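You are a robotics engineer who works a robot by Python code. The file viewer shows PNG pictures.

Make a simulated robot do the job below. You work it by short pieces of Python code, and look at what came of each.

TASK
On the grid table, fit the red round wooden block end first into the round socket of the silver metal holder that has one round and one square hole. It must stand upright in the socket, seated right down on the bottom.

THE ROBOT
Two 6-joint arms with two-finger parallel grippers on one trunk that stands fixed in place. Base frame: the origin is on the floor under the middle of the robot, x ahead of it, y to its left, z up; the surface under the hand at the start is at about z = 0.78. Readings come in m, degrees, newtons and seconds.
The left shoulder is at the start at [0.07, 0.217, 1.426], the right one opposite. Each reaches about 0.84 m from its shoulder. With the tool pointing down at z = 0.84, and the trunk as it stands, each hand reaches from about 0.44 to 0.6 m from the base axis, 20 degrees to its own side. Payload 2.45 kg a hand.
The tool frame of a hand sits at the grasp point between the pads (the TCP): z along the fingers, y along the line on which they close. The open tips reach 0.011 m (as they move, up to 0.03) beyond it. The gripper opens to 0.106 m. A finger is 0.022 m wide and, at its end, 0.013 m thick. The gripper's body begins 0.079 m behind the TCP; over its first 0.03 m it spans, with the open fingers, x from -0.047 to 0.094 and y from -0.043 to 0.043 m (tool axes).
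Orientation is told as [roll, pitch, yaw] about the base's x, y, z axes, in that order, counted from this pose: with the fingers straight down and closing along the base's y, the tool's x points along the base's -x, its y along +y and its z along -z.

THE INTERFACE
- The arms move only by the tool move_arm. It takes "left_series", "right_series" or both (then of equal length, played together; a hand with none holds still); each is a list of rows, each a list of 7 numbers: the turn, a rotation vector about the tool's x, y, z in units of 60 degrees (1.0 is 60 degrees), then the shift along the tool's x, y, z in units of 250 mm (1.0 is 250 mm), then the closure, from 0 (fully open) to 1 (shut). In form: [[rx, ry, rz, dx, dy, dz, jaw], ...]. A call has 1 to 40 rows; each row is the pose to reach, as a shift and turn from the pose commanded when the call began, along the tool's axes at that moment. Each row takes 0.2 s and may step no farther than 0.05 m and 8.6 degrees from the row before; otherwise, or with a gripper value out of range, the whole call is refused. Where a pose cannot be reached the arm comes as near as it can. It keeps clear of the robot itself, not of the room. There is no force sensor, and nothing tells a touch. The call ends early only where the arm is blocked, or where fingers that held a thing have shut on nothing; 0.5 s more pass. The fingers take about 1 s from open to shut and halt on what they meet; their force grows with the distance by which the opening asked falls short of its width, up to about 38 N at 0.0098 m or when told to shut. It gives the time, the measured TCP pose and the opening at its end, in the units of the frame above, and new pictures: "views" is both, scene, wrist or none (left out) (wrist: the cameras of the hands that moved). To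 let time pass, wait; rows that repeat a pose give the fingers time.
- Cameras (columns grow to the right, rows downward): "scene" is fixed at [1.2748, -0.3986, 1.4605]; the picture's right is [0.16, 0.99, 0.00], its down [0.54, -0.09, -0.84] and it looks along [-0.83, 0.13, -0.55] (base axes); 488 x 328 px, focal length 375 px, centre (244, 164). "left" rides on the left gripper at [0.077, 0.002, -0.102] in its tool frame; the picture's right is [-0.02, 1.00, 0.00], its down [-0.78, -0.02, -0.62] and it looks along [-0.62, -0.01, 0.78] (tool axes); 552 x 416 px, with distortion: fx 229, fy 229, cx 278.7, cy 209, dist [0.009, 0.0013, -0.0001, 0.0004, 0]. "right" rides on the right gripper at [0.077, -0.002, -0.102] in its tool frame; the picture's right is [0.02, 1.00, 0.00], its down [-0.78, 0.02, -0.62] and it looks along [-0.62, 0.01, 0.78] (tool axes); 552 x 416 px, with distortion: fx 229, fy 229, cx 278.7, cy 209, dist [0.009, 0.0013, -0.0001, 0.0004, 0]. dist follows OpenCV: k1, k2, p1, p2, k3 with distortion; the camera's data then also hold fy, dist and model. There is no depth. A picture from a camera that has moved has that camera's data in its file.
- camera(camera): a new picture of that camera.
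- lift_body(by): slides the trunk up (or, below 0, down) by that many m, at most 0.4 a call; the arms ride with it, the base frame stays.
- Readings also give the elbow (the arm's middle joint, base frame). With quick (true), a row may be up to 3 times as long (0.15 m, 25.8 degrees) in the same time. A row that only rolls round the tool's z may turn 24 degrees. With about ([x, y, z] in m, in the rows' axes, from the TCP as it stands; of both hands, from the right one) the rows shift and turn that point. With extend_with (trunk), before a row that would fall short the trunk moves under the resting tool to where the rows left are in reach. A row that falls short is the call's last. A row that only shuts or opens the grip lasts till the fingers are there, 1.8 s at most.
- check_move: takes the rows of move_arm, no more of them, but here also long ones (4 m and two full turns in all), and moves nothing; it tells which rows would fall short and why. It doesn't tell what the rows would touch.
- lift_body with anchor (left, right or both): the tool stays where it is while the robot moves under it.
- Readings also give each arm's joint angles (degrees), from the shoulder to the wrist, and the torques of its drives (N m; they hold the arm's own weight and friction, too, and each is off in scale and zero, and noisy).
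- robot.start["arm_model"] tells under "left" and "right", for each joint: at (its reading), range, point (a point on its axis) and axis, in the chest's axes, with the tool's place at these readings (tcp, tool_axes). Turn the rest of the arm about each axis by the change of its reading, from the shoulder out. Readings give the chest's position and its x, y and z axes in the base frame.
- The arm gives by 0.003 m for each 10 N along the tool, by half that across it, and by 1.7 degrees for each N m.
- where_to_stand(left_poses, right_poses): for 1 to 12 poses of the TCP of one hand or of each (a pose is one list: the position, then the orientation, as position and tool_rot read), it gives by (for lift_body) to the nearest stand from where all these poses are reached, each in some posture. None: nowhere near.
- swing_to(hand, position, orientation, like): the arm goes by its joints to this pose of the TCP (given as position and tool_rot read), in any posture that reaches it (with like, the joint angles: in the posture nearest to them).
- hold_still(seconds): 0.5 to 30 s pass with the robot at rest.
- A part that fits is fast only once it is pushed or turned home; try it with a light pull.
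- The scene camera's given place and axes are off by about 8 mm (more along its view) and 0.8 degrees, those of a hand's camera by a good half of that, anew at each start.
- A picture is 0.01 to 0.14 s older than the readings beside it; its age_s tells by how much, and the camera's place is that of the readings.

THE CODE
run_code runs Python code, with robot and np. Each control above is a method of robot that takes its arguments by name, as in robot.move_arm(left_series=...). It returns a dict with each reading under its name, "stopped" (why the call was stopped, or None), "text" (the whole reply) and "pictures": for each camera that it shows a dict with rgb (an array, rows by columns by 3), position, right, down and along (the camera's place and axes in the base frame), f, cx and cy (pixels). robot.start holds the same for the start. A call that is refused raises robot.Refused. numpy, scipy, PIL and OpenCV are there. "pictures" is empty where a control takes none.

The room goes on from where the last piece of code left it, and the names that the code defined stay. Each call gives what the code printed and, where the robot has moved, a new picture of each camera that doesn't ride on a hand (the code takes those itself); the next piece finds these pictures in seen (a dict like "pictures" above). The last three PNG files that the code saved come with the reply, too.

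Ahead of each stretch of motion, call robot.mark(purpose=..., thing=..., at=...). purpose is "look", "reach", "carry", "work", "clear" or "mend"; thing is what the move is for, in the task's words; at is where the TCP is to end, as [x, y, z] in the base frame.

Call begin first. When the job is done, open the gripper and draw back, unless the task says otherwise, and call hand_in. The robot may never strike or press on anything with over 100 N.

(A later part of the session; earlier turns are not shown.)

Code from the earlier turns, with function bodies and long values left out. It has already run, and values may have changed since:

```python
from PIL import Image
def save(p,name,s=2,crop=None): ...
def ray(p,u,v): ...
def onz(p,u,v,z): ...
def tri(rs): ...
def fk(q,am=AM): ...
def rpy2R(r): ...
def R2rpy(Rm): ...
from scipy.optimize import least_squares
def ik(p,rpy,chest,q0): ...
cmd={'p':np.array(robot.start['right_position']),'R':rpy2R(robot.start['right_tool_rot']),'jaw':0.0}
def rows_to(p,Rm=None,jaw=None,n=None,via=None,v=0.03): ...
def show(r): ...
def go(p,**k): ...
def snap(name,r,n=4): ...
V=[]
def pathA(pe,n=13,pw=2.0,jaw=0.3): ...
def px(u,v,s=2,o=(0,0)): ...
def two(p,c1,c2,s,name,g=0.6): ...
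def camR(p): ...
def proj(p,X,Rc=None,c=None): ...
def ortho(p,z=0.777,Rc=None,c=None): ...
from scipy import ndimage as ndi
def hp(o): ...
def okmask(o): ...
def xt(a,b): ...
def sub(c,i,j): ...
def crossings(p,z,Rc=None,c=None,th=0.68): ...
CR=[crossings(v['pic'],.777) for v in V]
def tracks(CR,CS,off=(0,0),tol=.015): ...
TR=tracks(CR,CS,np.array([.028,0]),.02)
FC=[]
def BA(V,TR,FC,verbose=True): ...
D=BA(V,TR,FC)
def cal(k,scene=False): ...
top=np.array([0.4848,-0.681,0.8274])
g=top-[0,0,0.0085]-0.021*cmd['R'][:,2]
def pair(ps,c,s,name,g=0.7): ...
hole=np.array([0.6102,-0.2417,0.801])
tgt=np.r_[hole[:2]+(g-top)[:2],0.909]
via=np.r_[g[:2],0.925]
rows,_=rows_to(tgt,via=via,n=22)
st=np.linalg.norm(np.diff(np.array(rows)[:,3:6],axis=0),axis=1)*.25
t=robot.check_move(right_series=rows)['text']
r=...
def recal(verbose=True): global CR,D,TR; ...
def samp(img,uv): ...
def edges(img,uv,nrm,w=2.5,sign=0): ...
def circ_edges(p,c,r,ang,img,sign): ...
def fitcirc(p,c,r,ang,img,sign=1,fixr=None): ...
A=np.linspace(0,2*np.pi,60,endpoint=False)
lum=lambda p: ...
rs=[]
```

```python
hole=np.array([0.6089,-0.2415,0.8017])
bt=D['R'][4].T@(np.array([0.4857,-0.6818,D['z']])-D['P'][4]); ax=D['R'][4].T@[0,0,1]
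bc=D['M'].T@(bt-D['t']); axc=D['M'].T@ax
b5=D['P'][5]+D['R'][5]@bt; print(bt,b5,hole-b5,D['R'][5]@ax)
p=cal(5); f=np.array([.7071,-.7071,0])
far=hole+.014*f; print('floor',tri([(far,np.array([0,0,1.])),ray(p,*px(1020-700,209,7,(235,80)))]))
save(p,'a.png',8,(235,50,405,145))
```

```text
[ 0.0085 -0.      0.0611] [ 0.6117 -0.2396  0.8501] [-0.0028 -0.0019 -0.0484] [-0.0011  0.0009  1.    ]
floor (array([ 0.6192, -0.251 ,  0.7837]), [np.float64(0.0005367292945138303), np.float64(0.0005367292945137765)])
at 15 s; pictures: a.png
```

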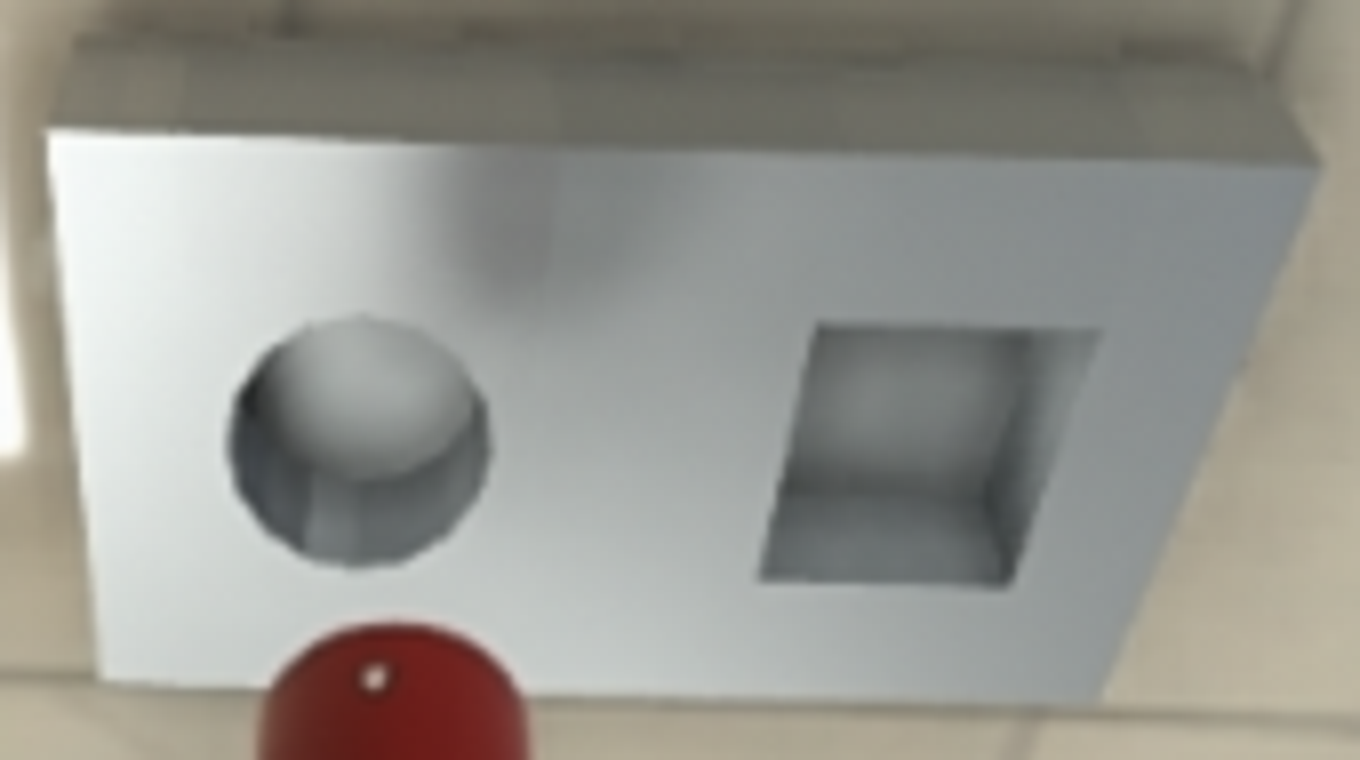

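```python
cmd['p']=D['P'][5].copy(); cmd['R']=D['R'][5].copy()
t=cmd['p']+(hole-b5)+[0,0,0.004]
robot.mark(purpose='carry',thing='red round wooden block',at=(t-[0,0,.022]).tolist())
r=go(t,n=5); snap('v6',r); recal()
def state(k):
    b=D['c'][k]+D['Rc'][k]@bc; print('block bottom',b,'axis',D['Rc'][k]@axc); return b
def refit():
    global hole,bc,axc
    rs=[]
    for p in [cal(5),cal(4,1)]:
        c,r_,e=fitcirc(p,hole,.014,A,lum(p)); d=c-p['position']; rs.append((p['position'],d/np.linalg.norm(d)))
    hole=tri(rs)[0]; p=cal(4); a0=np.arctan2(*(p['position']-top)[[1,0]])
    b=fitcirc(p,[.4855,-.6816,D['z']],.0124,a0+np.linspace(-1.35,1.35,30),lum(p),fixr=.0123)[0]
    bc=D['Rc'][4].T@(b-D['c'][4]); axc=D['Rc'][4].T@[0,0,1]; print('hole',hole)
refit(); print(hole-state(6))
p=cal(6); print(fitcirc(p,hole,.014,np.radians(135)+np.linspace(-1.1,1.1,30),lum(p),fixr=.014))
save(p,'a.png',10,(235,85,335,175)); save(V[6]['scene'],'b.png',12,(240,195,315,265))
```

```text
stopped None
clock 16.5
right_position [0.6034, -0.2394, 0.8671]
right_tool_rot [0.1, -15.1, -45.1]
right_grip_width 0.0244
right_joint angles [29.6, -2.5, 0.0, 77.3, -12.9, -96.0, 43.5]
right_joint torques [15.82, 0.26, 0.04, 6.53, -0.22, 0.37, 0.01]
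chest position [0.0057, -0.0003, 1.2554]
left_position [0.5319, 0.2164, 0.8389]
[array([ 0.5295, -0.1691,  0.9435]), array([ 0.5295, -0.1691,  0.9435]), array([ 0.5295, -0.1691,  0.9435]), array([ 0.5295, -0.1691,  0.9435])]
mount [-0.0017 -0.003   0.0011] [ 0.1165 -0.2951 -0.1629] sd [0.0005 0.0002 0.0011] [0.0393 0.0428 0.0614]
scene [ 0.0029  0.003  -0.0061] [-0.5576 -0.7914  0.3688]
z 0.7778004934580045 0.0010040568832108934 pad 0.010791331627974679 0.026813242791405286 0.0006916256073915011 {0: np.float64(0.01041260750710329), 2: np.float64(0.023473256364586772)}
[[ 1.18 -0.27 -1.07  0.01 -0.12 -0.03]
 [ 0.49  0.26 -0.18  0.06  0.01 -0.  ]
 [-0.37 -0.56  0.12 -0.01  0.03 -0.03]
 [ 0.09  0.04  0.2  -0.06  0.04 -0.03]
 [ 0.16 -0.14  0.17  0.02  0.03 -0.15]
 [ 0.17 -0.14 -0.61  0.04  0.03  0.06]
 [-0.3   0.5  -0.81 -0.    0.06  0.03]]
{0: (33, np.float64(0.04), np.float64(0.52)), 1: (22, np.float64(0.03), np.float64(0.19)), 2: (15, np.float64(0.04), np.float64(0.22)), 3: (8, np.float64(0.03), np.float64(0.11)), 4: (8, np.float64(0.04), np.float64(0.13)), 5: (19, np.float64(0.04), np.float64(0.61)), 6: (15, np.float64(0.04), np.float64(0.16)), 's': (30, np.float64(0.04), np.float64(0.32))} 1.0415334501904328
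hole [ 0.6087 -0.2417  0.8019]
block bottom [ 0.6084 -0.2442  0.8051] axis [-0.0007  0.0017  1.    ]
[ 0.0003  0.0025 -0.0032]
(array([ 0.6086, -0.2417,  0.8019]), 0.014, np.float64(0.0005045253658016883))
at 17 s; pictures: scene, v6.png, a.png, b.png
```

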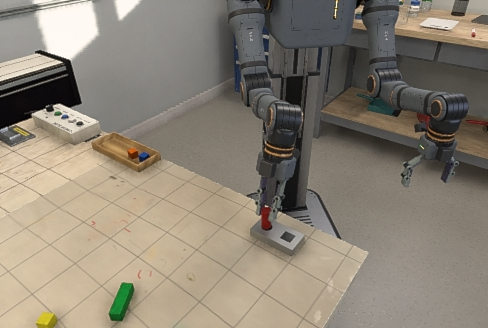

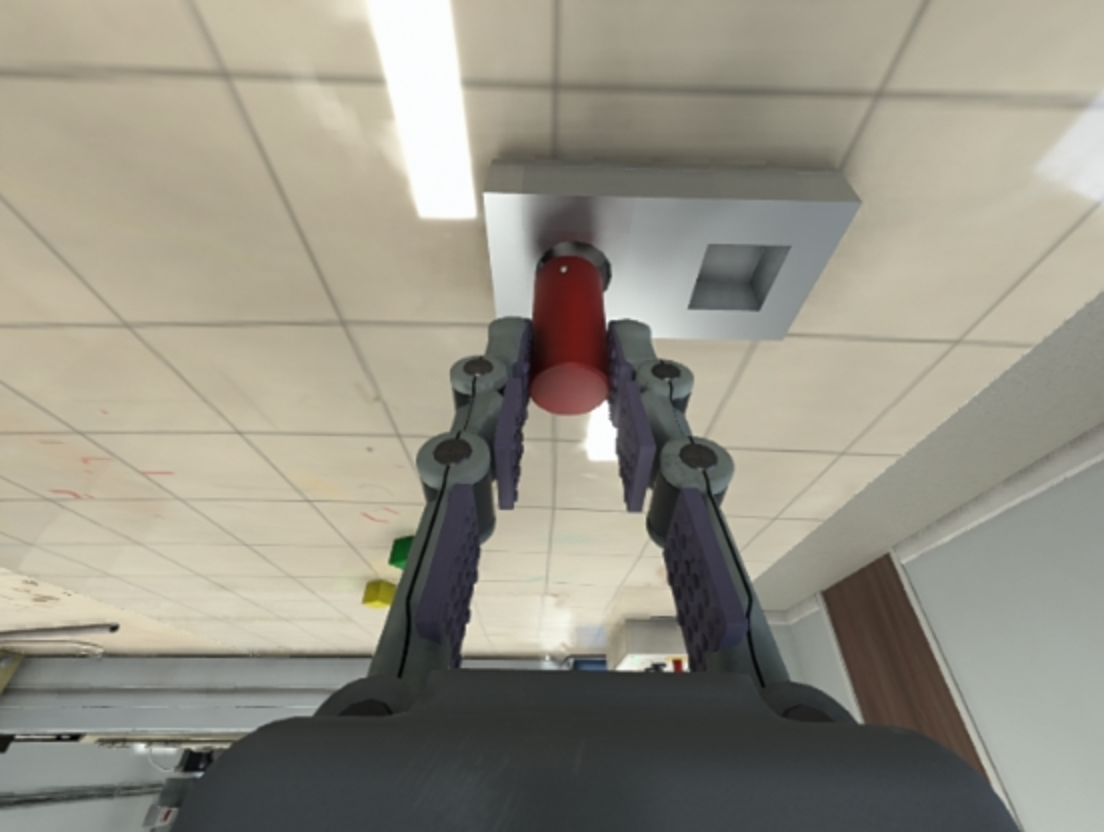

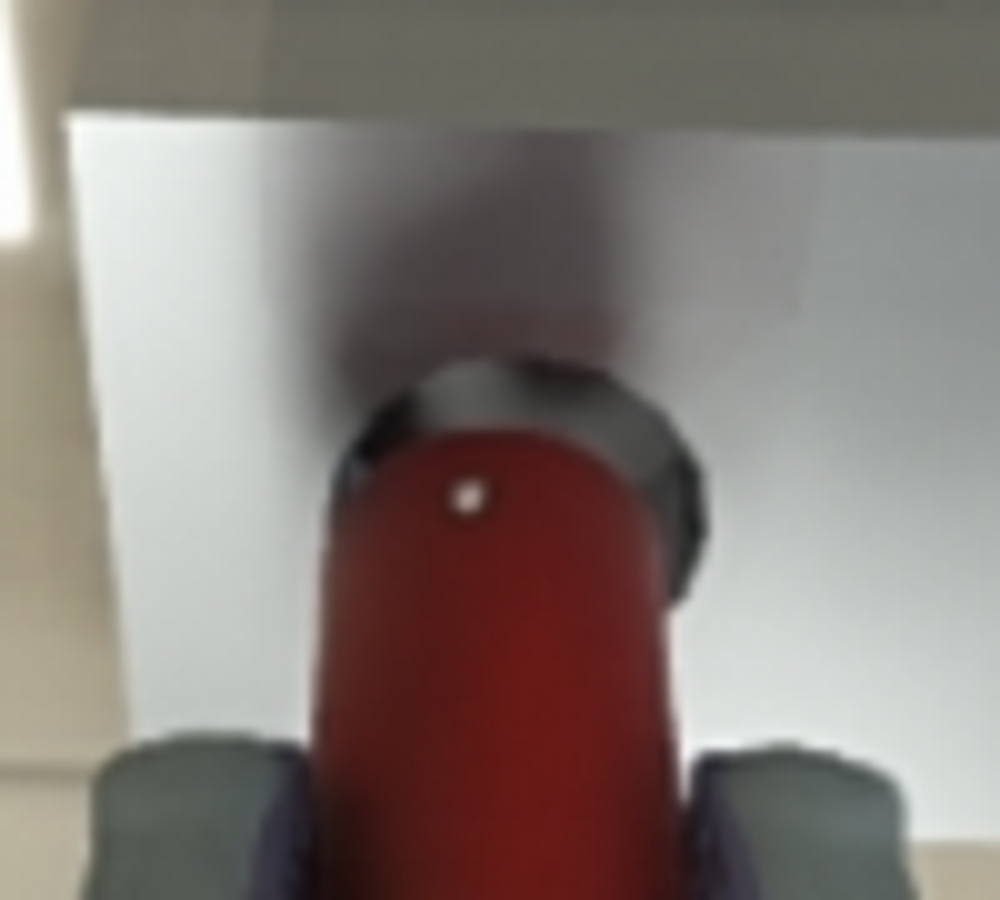

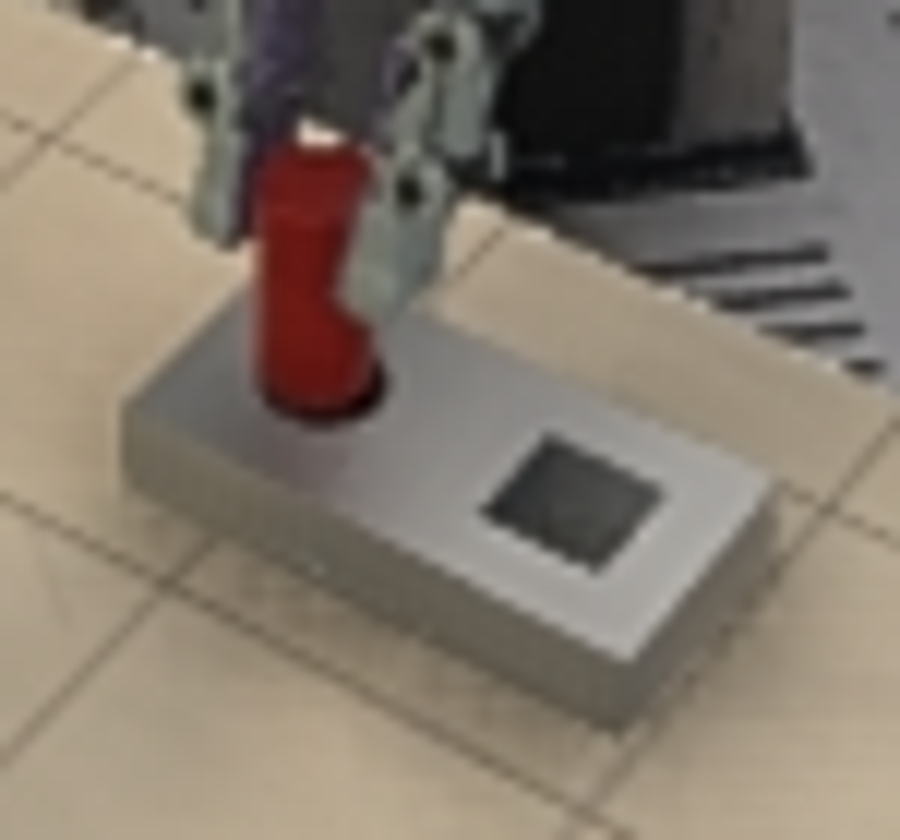

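```python
r=go(cmd['p']+[0.0003,0.0024,-0.001],n=2); snap('v7',r); recal(False); refit(); print(hole-state(7))
save(V[7]['pic'],'a.png',10,(235,85,335,175)); save(V[7]['scene'],'b.png',12,(240,195,315,265))
```

```text
stopped None
clock 17.3
right_position [0.6028, -0.2369, 0.865]
right_tool_rot [0.1, -15.1, -45.1]
right_grip_width 0.0244
right_joint angles [29.7, -2.7, 0.0, 77.0, -13.2, -95.7, 43.6]
right_joint torques [16.05, -0.41, -0.06, 6.34, -0.38, 0.34, 0.02]
chest position [0.0058, -0.0003, 1.2554]
left_position [0.532, 0.2164, 0.8389]
[array([ 0.5315, -0.1665,  0.9436]), array([ 0.5315, -0.1665,  0.9436]), array([ 0.5315, -0.1665,  0.9436]), array([ 0.5315, -0.1665,  0.9436])]
hole [ 0.6085 -0.2416  0.8021]
block bottom [ 0.609  -0.2421  0.8037] axis [-0.0013  0.0014  1.    ]
[-0.0005  0.0005 -0.0016]
at 17 s; pictures: scene, v7.png, a.png, b.png
```

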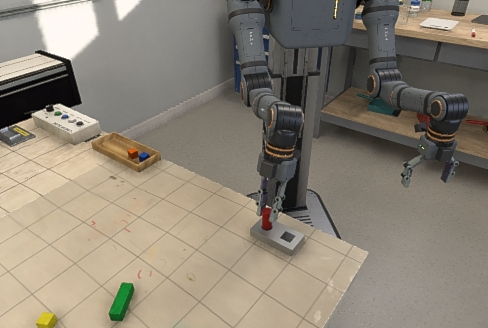

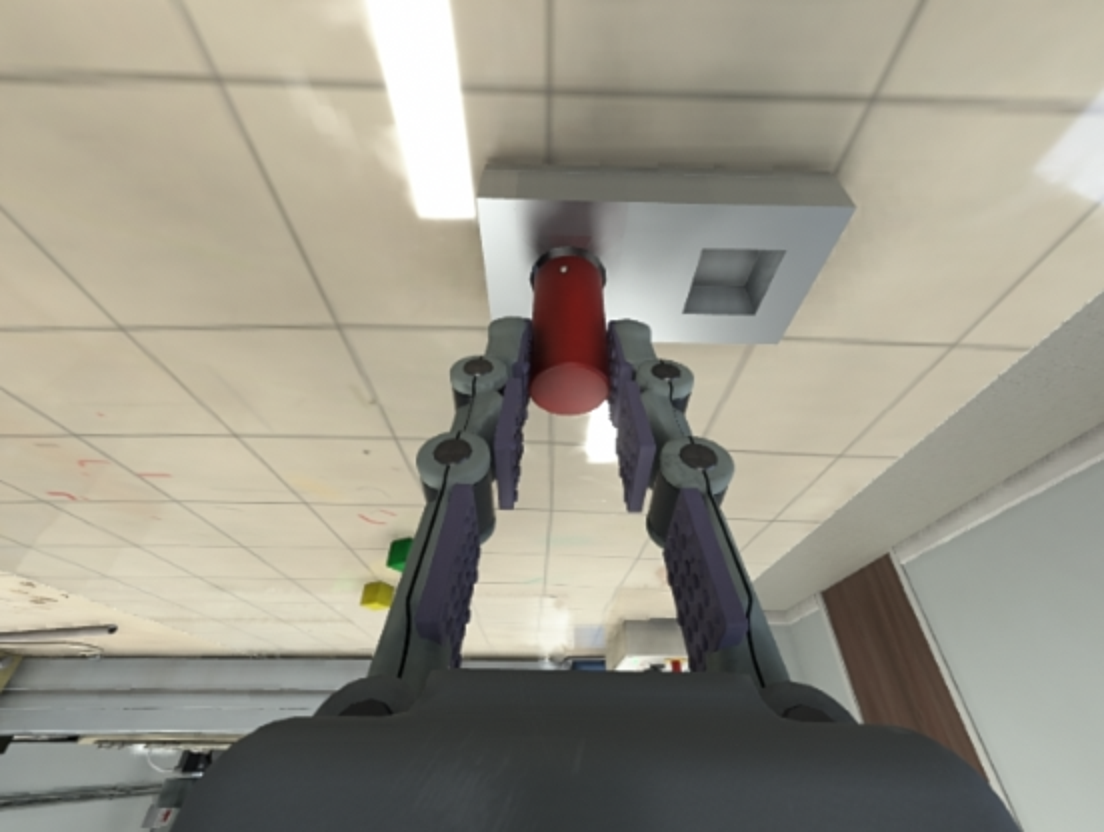

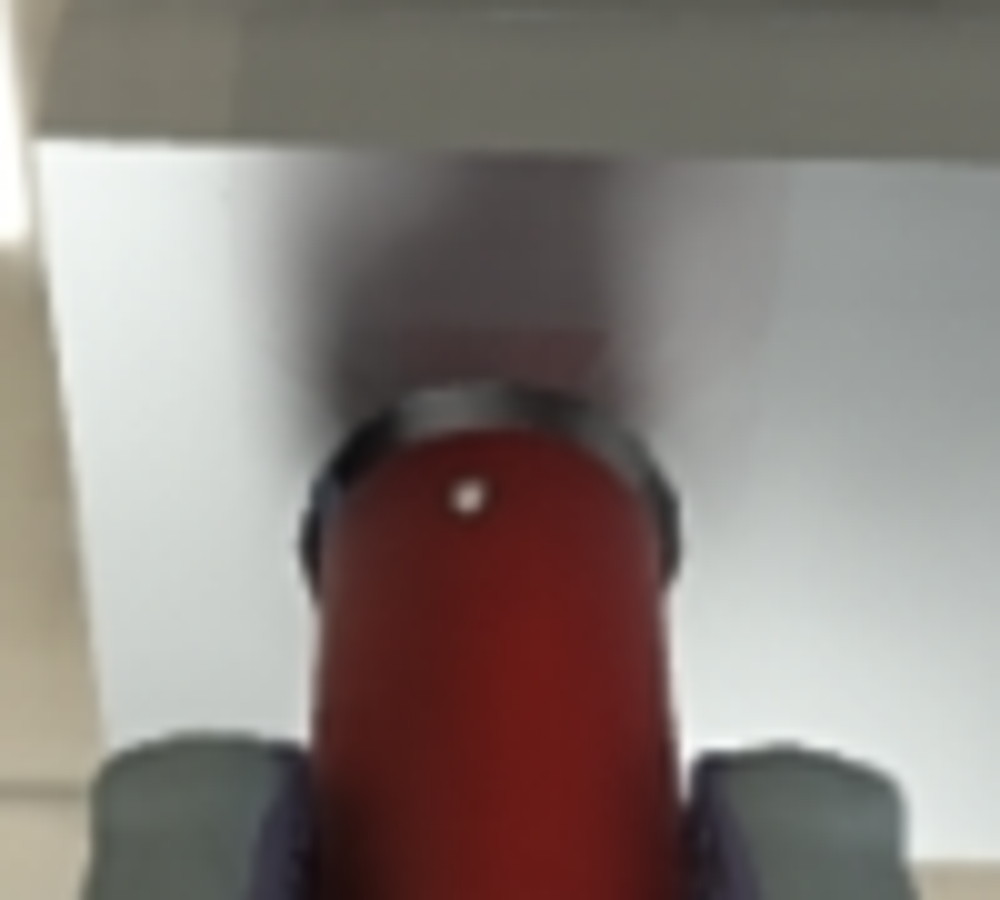

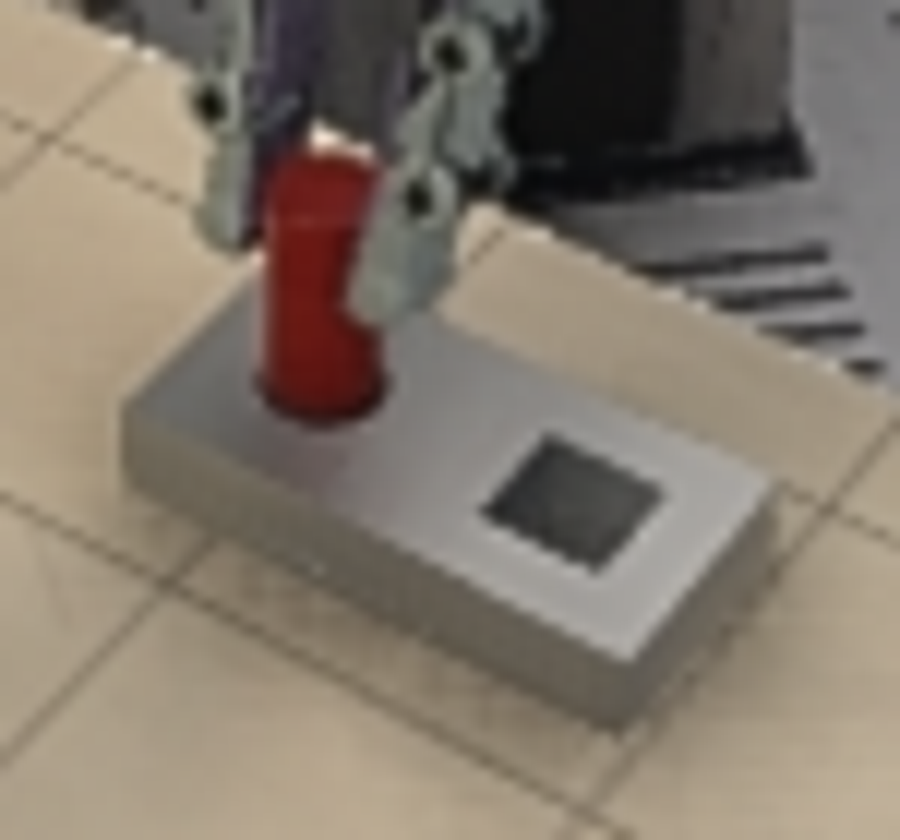

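```python
t=cmd['p']+[-0.0005,0.0005,-0.022]
robot.mark(purpose='work',thing='red round wooden block into the round socket',at=t.tolist())
r=go(t,via=cmd['p']+[-0.0005,0.0005,-0.007],n=7); snap('v8',r); recal(False); refit(); print(hole-state(8))
pair([V[7]['pic'],V[8]['pic']],(225,90,335,230),7,'a.png'); save(V[8]['scene'],'b.png',12,(240,195,315,265))
```

```text
stopped None
clock 19.0
right_position [0.6016, -0.2371, 0.8463]
right_tool_rot [0.2, -15.1, -45.1]
right_grip_width 0.0244
right_joint angles [28.8, -2.7, 0.0, 74.6, -13.2, -92.4, 44.3]
right_joint torques [12.82, -0.98, -0.06, 5.38, -0.04, -0.04, -0.04]
chest position [0.0037, -0.0004, 1.2572]
left_position [0.531, 0.2166, 0.8387]
[array([ 0.5303, -0.166 ,  0.9235]), array([ 0.5303, -0.166 ,  0.9235]), array([ 0.5303, -0.166 ,  0.9235]), array([ 0.5303, -0.166 ,  0.9235])]
hole [ 0.6083 -0.2416  0.8023]
block bottom [ 0.6084 -0.2419  0.7842] axis [-0.0036  0.0022  1.    ]
[-0.0001  0.0003  0.0181]
at 19 s; pictures: scene, v8.png, a.png, b.png
```

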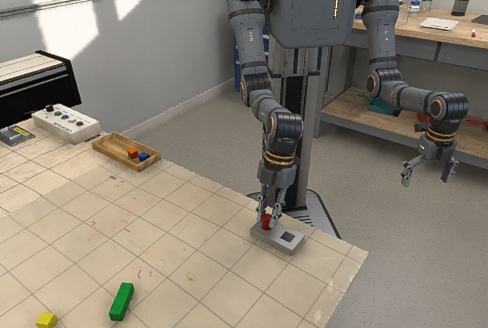

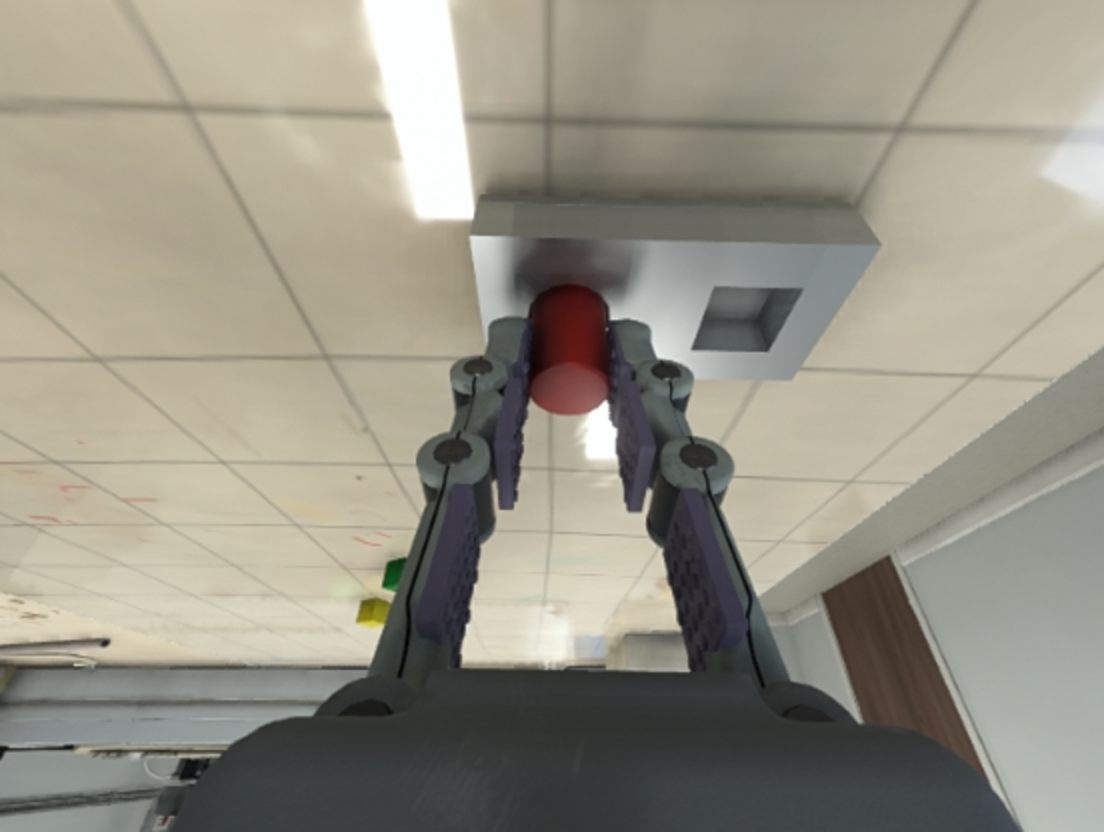

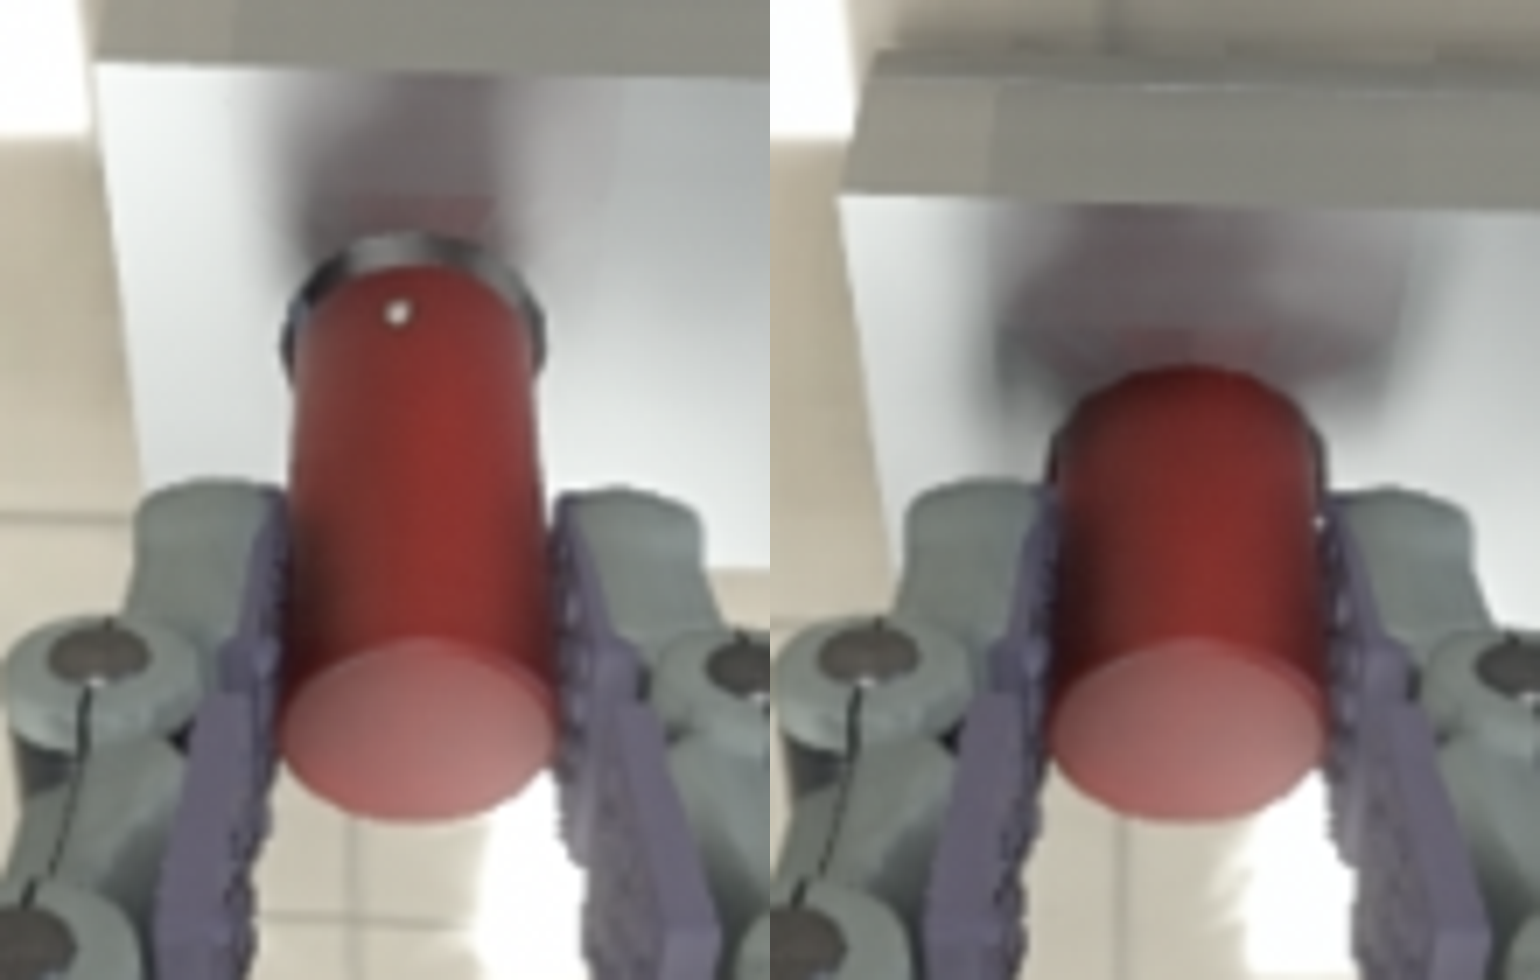

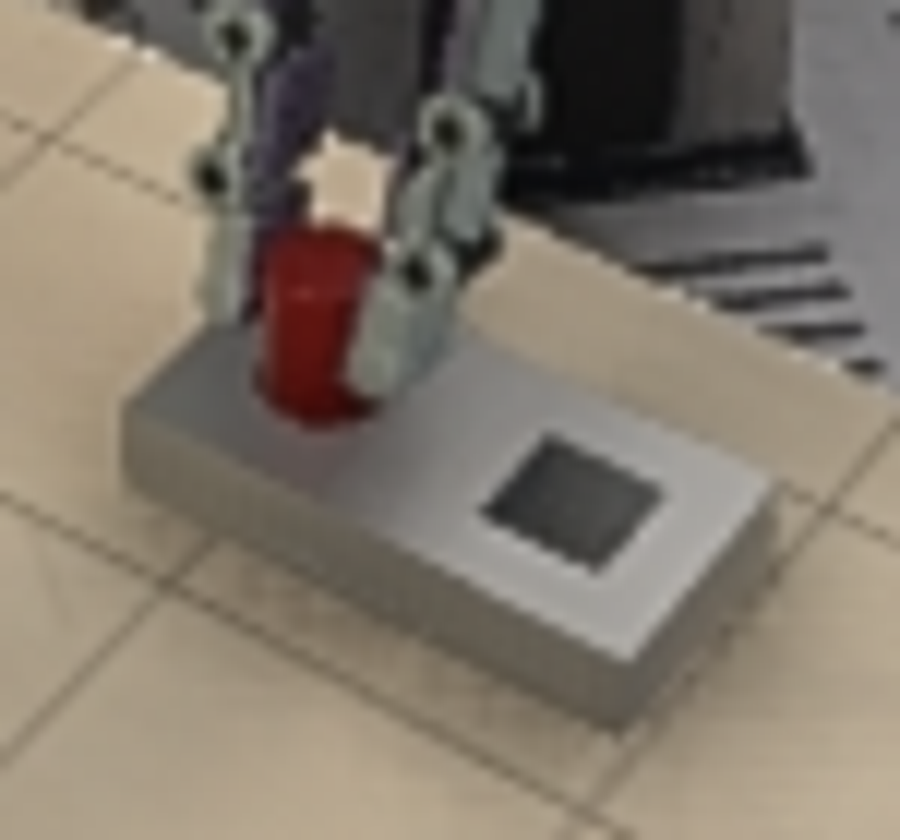

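```python
t=cmd['p']-0.11*cmd['R'][:,2]
robot.mark(purpose='clear',thing='red round wooden block',at=t.tolist())
cmd['jaw']=0.5
rows,new=rows_to(t,jaw=0.0,n=6); rows=[[0,0,0,0,0,0,0.5]]+rows
c=robot.check_move(right_series=rows)['text']; print(c)
if 'every' in c:
    r=robot.move_arm(right_series=rows); cmd.update(new); show(r); snap('v9',r); recal(False); refit()
    save(V[9]['pic'],'a.png',8,(235,70,385,170)); save(V[9]['scene'],'b.png',12,(240,195,315,265))
```

```text
every row is in reach
stopped None
clock 21.4
right_position [0.5811, -0.2172, 0.9502]
right_tool_rot [0.1, -15.0, -45.0]
right_grip_width 0.1061
right_joint angles [30.8, -7.0, 0.0, 90.8, -18.3, -110.2, 40.0]
right_joint torques [15.27, -1.88, -0.1, 5.55, -0.27, 0.16, -0.05]
chest position [0.0029, -0.0004, 1.2549]
left_position [0.5315, 0.2165, 0.8387]
[array([ 0.5074, -0.147 ,  1.0268]), array([ 0.5074, -0.147 ,  1.0268]), array([ 0.5074, -0.147 ,  1.0268]), array([ 0.5074, -0.147 ,  1.0268])]
hole [ 0.6085 -0.2419  0.8022]
at 21 s; pictures: scene, v9.png, a.png, b.png
```

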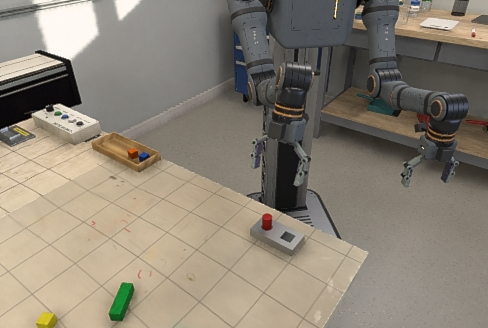

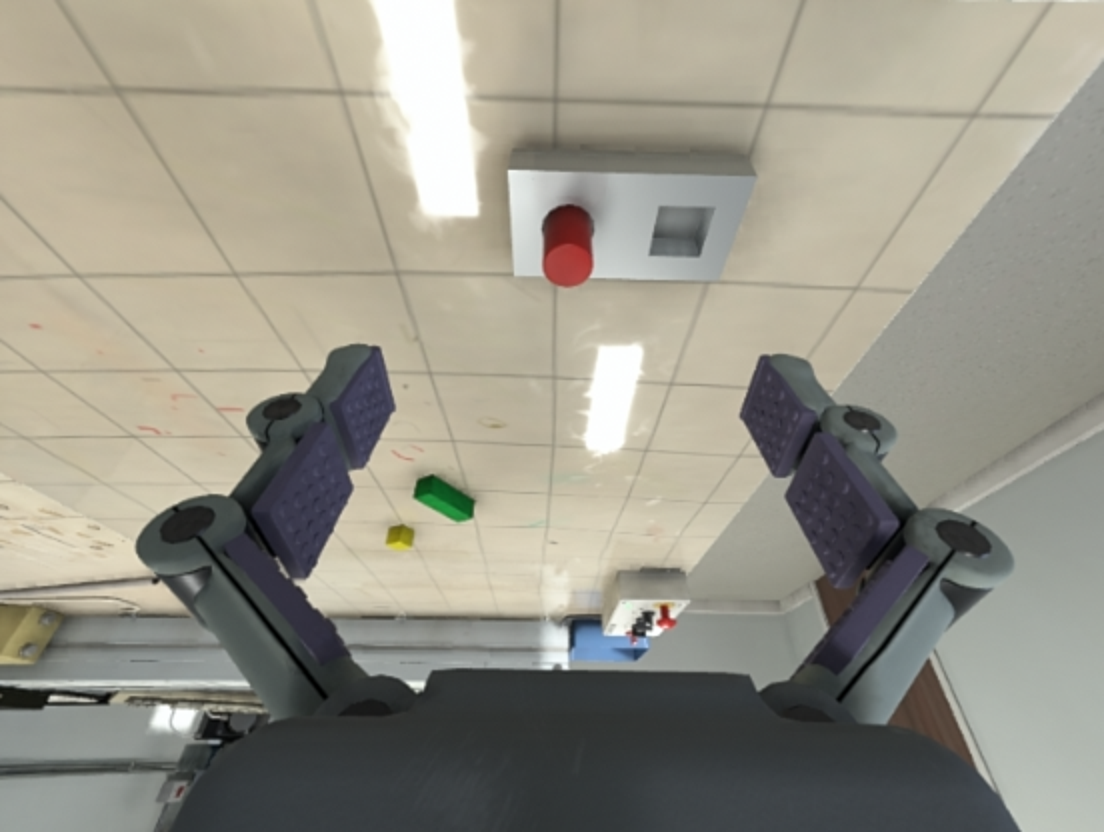

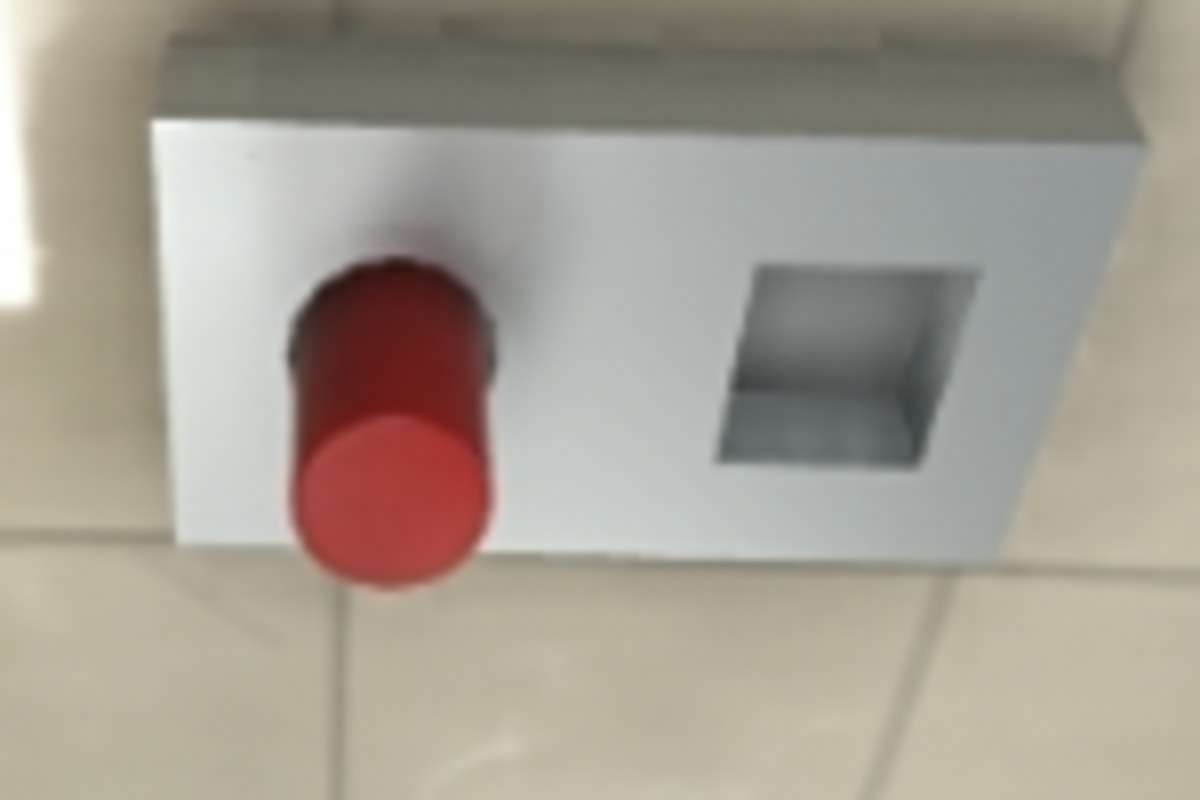

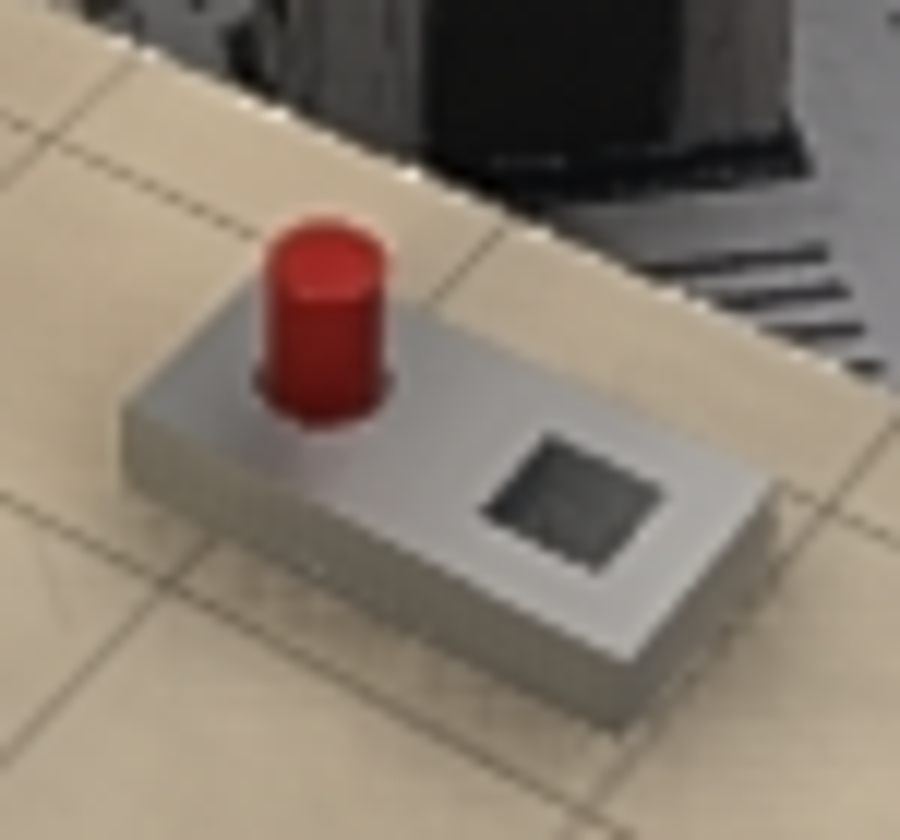

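```python
x,e=tri([ray(cal(9),*px(392,502,8,(235,70))),ray(cal(9,1),*px(326,260,12,(240,195)))]); print(x,e,x-hole)
```

```text
[ 0.6075 -0.2416  0.8345] [np.float64(0.0003523060321630011), np.float64(0.00035230603216299724)] [-0.001   0.0003  0.0323]
at 21 s; pictures: none, as the robot has not moved
```

Request:
hand_in()

```text
Handed in.
```

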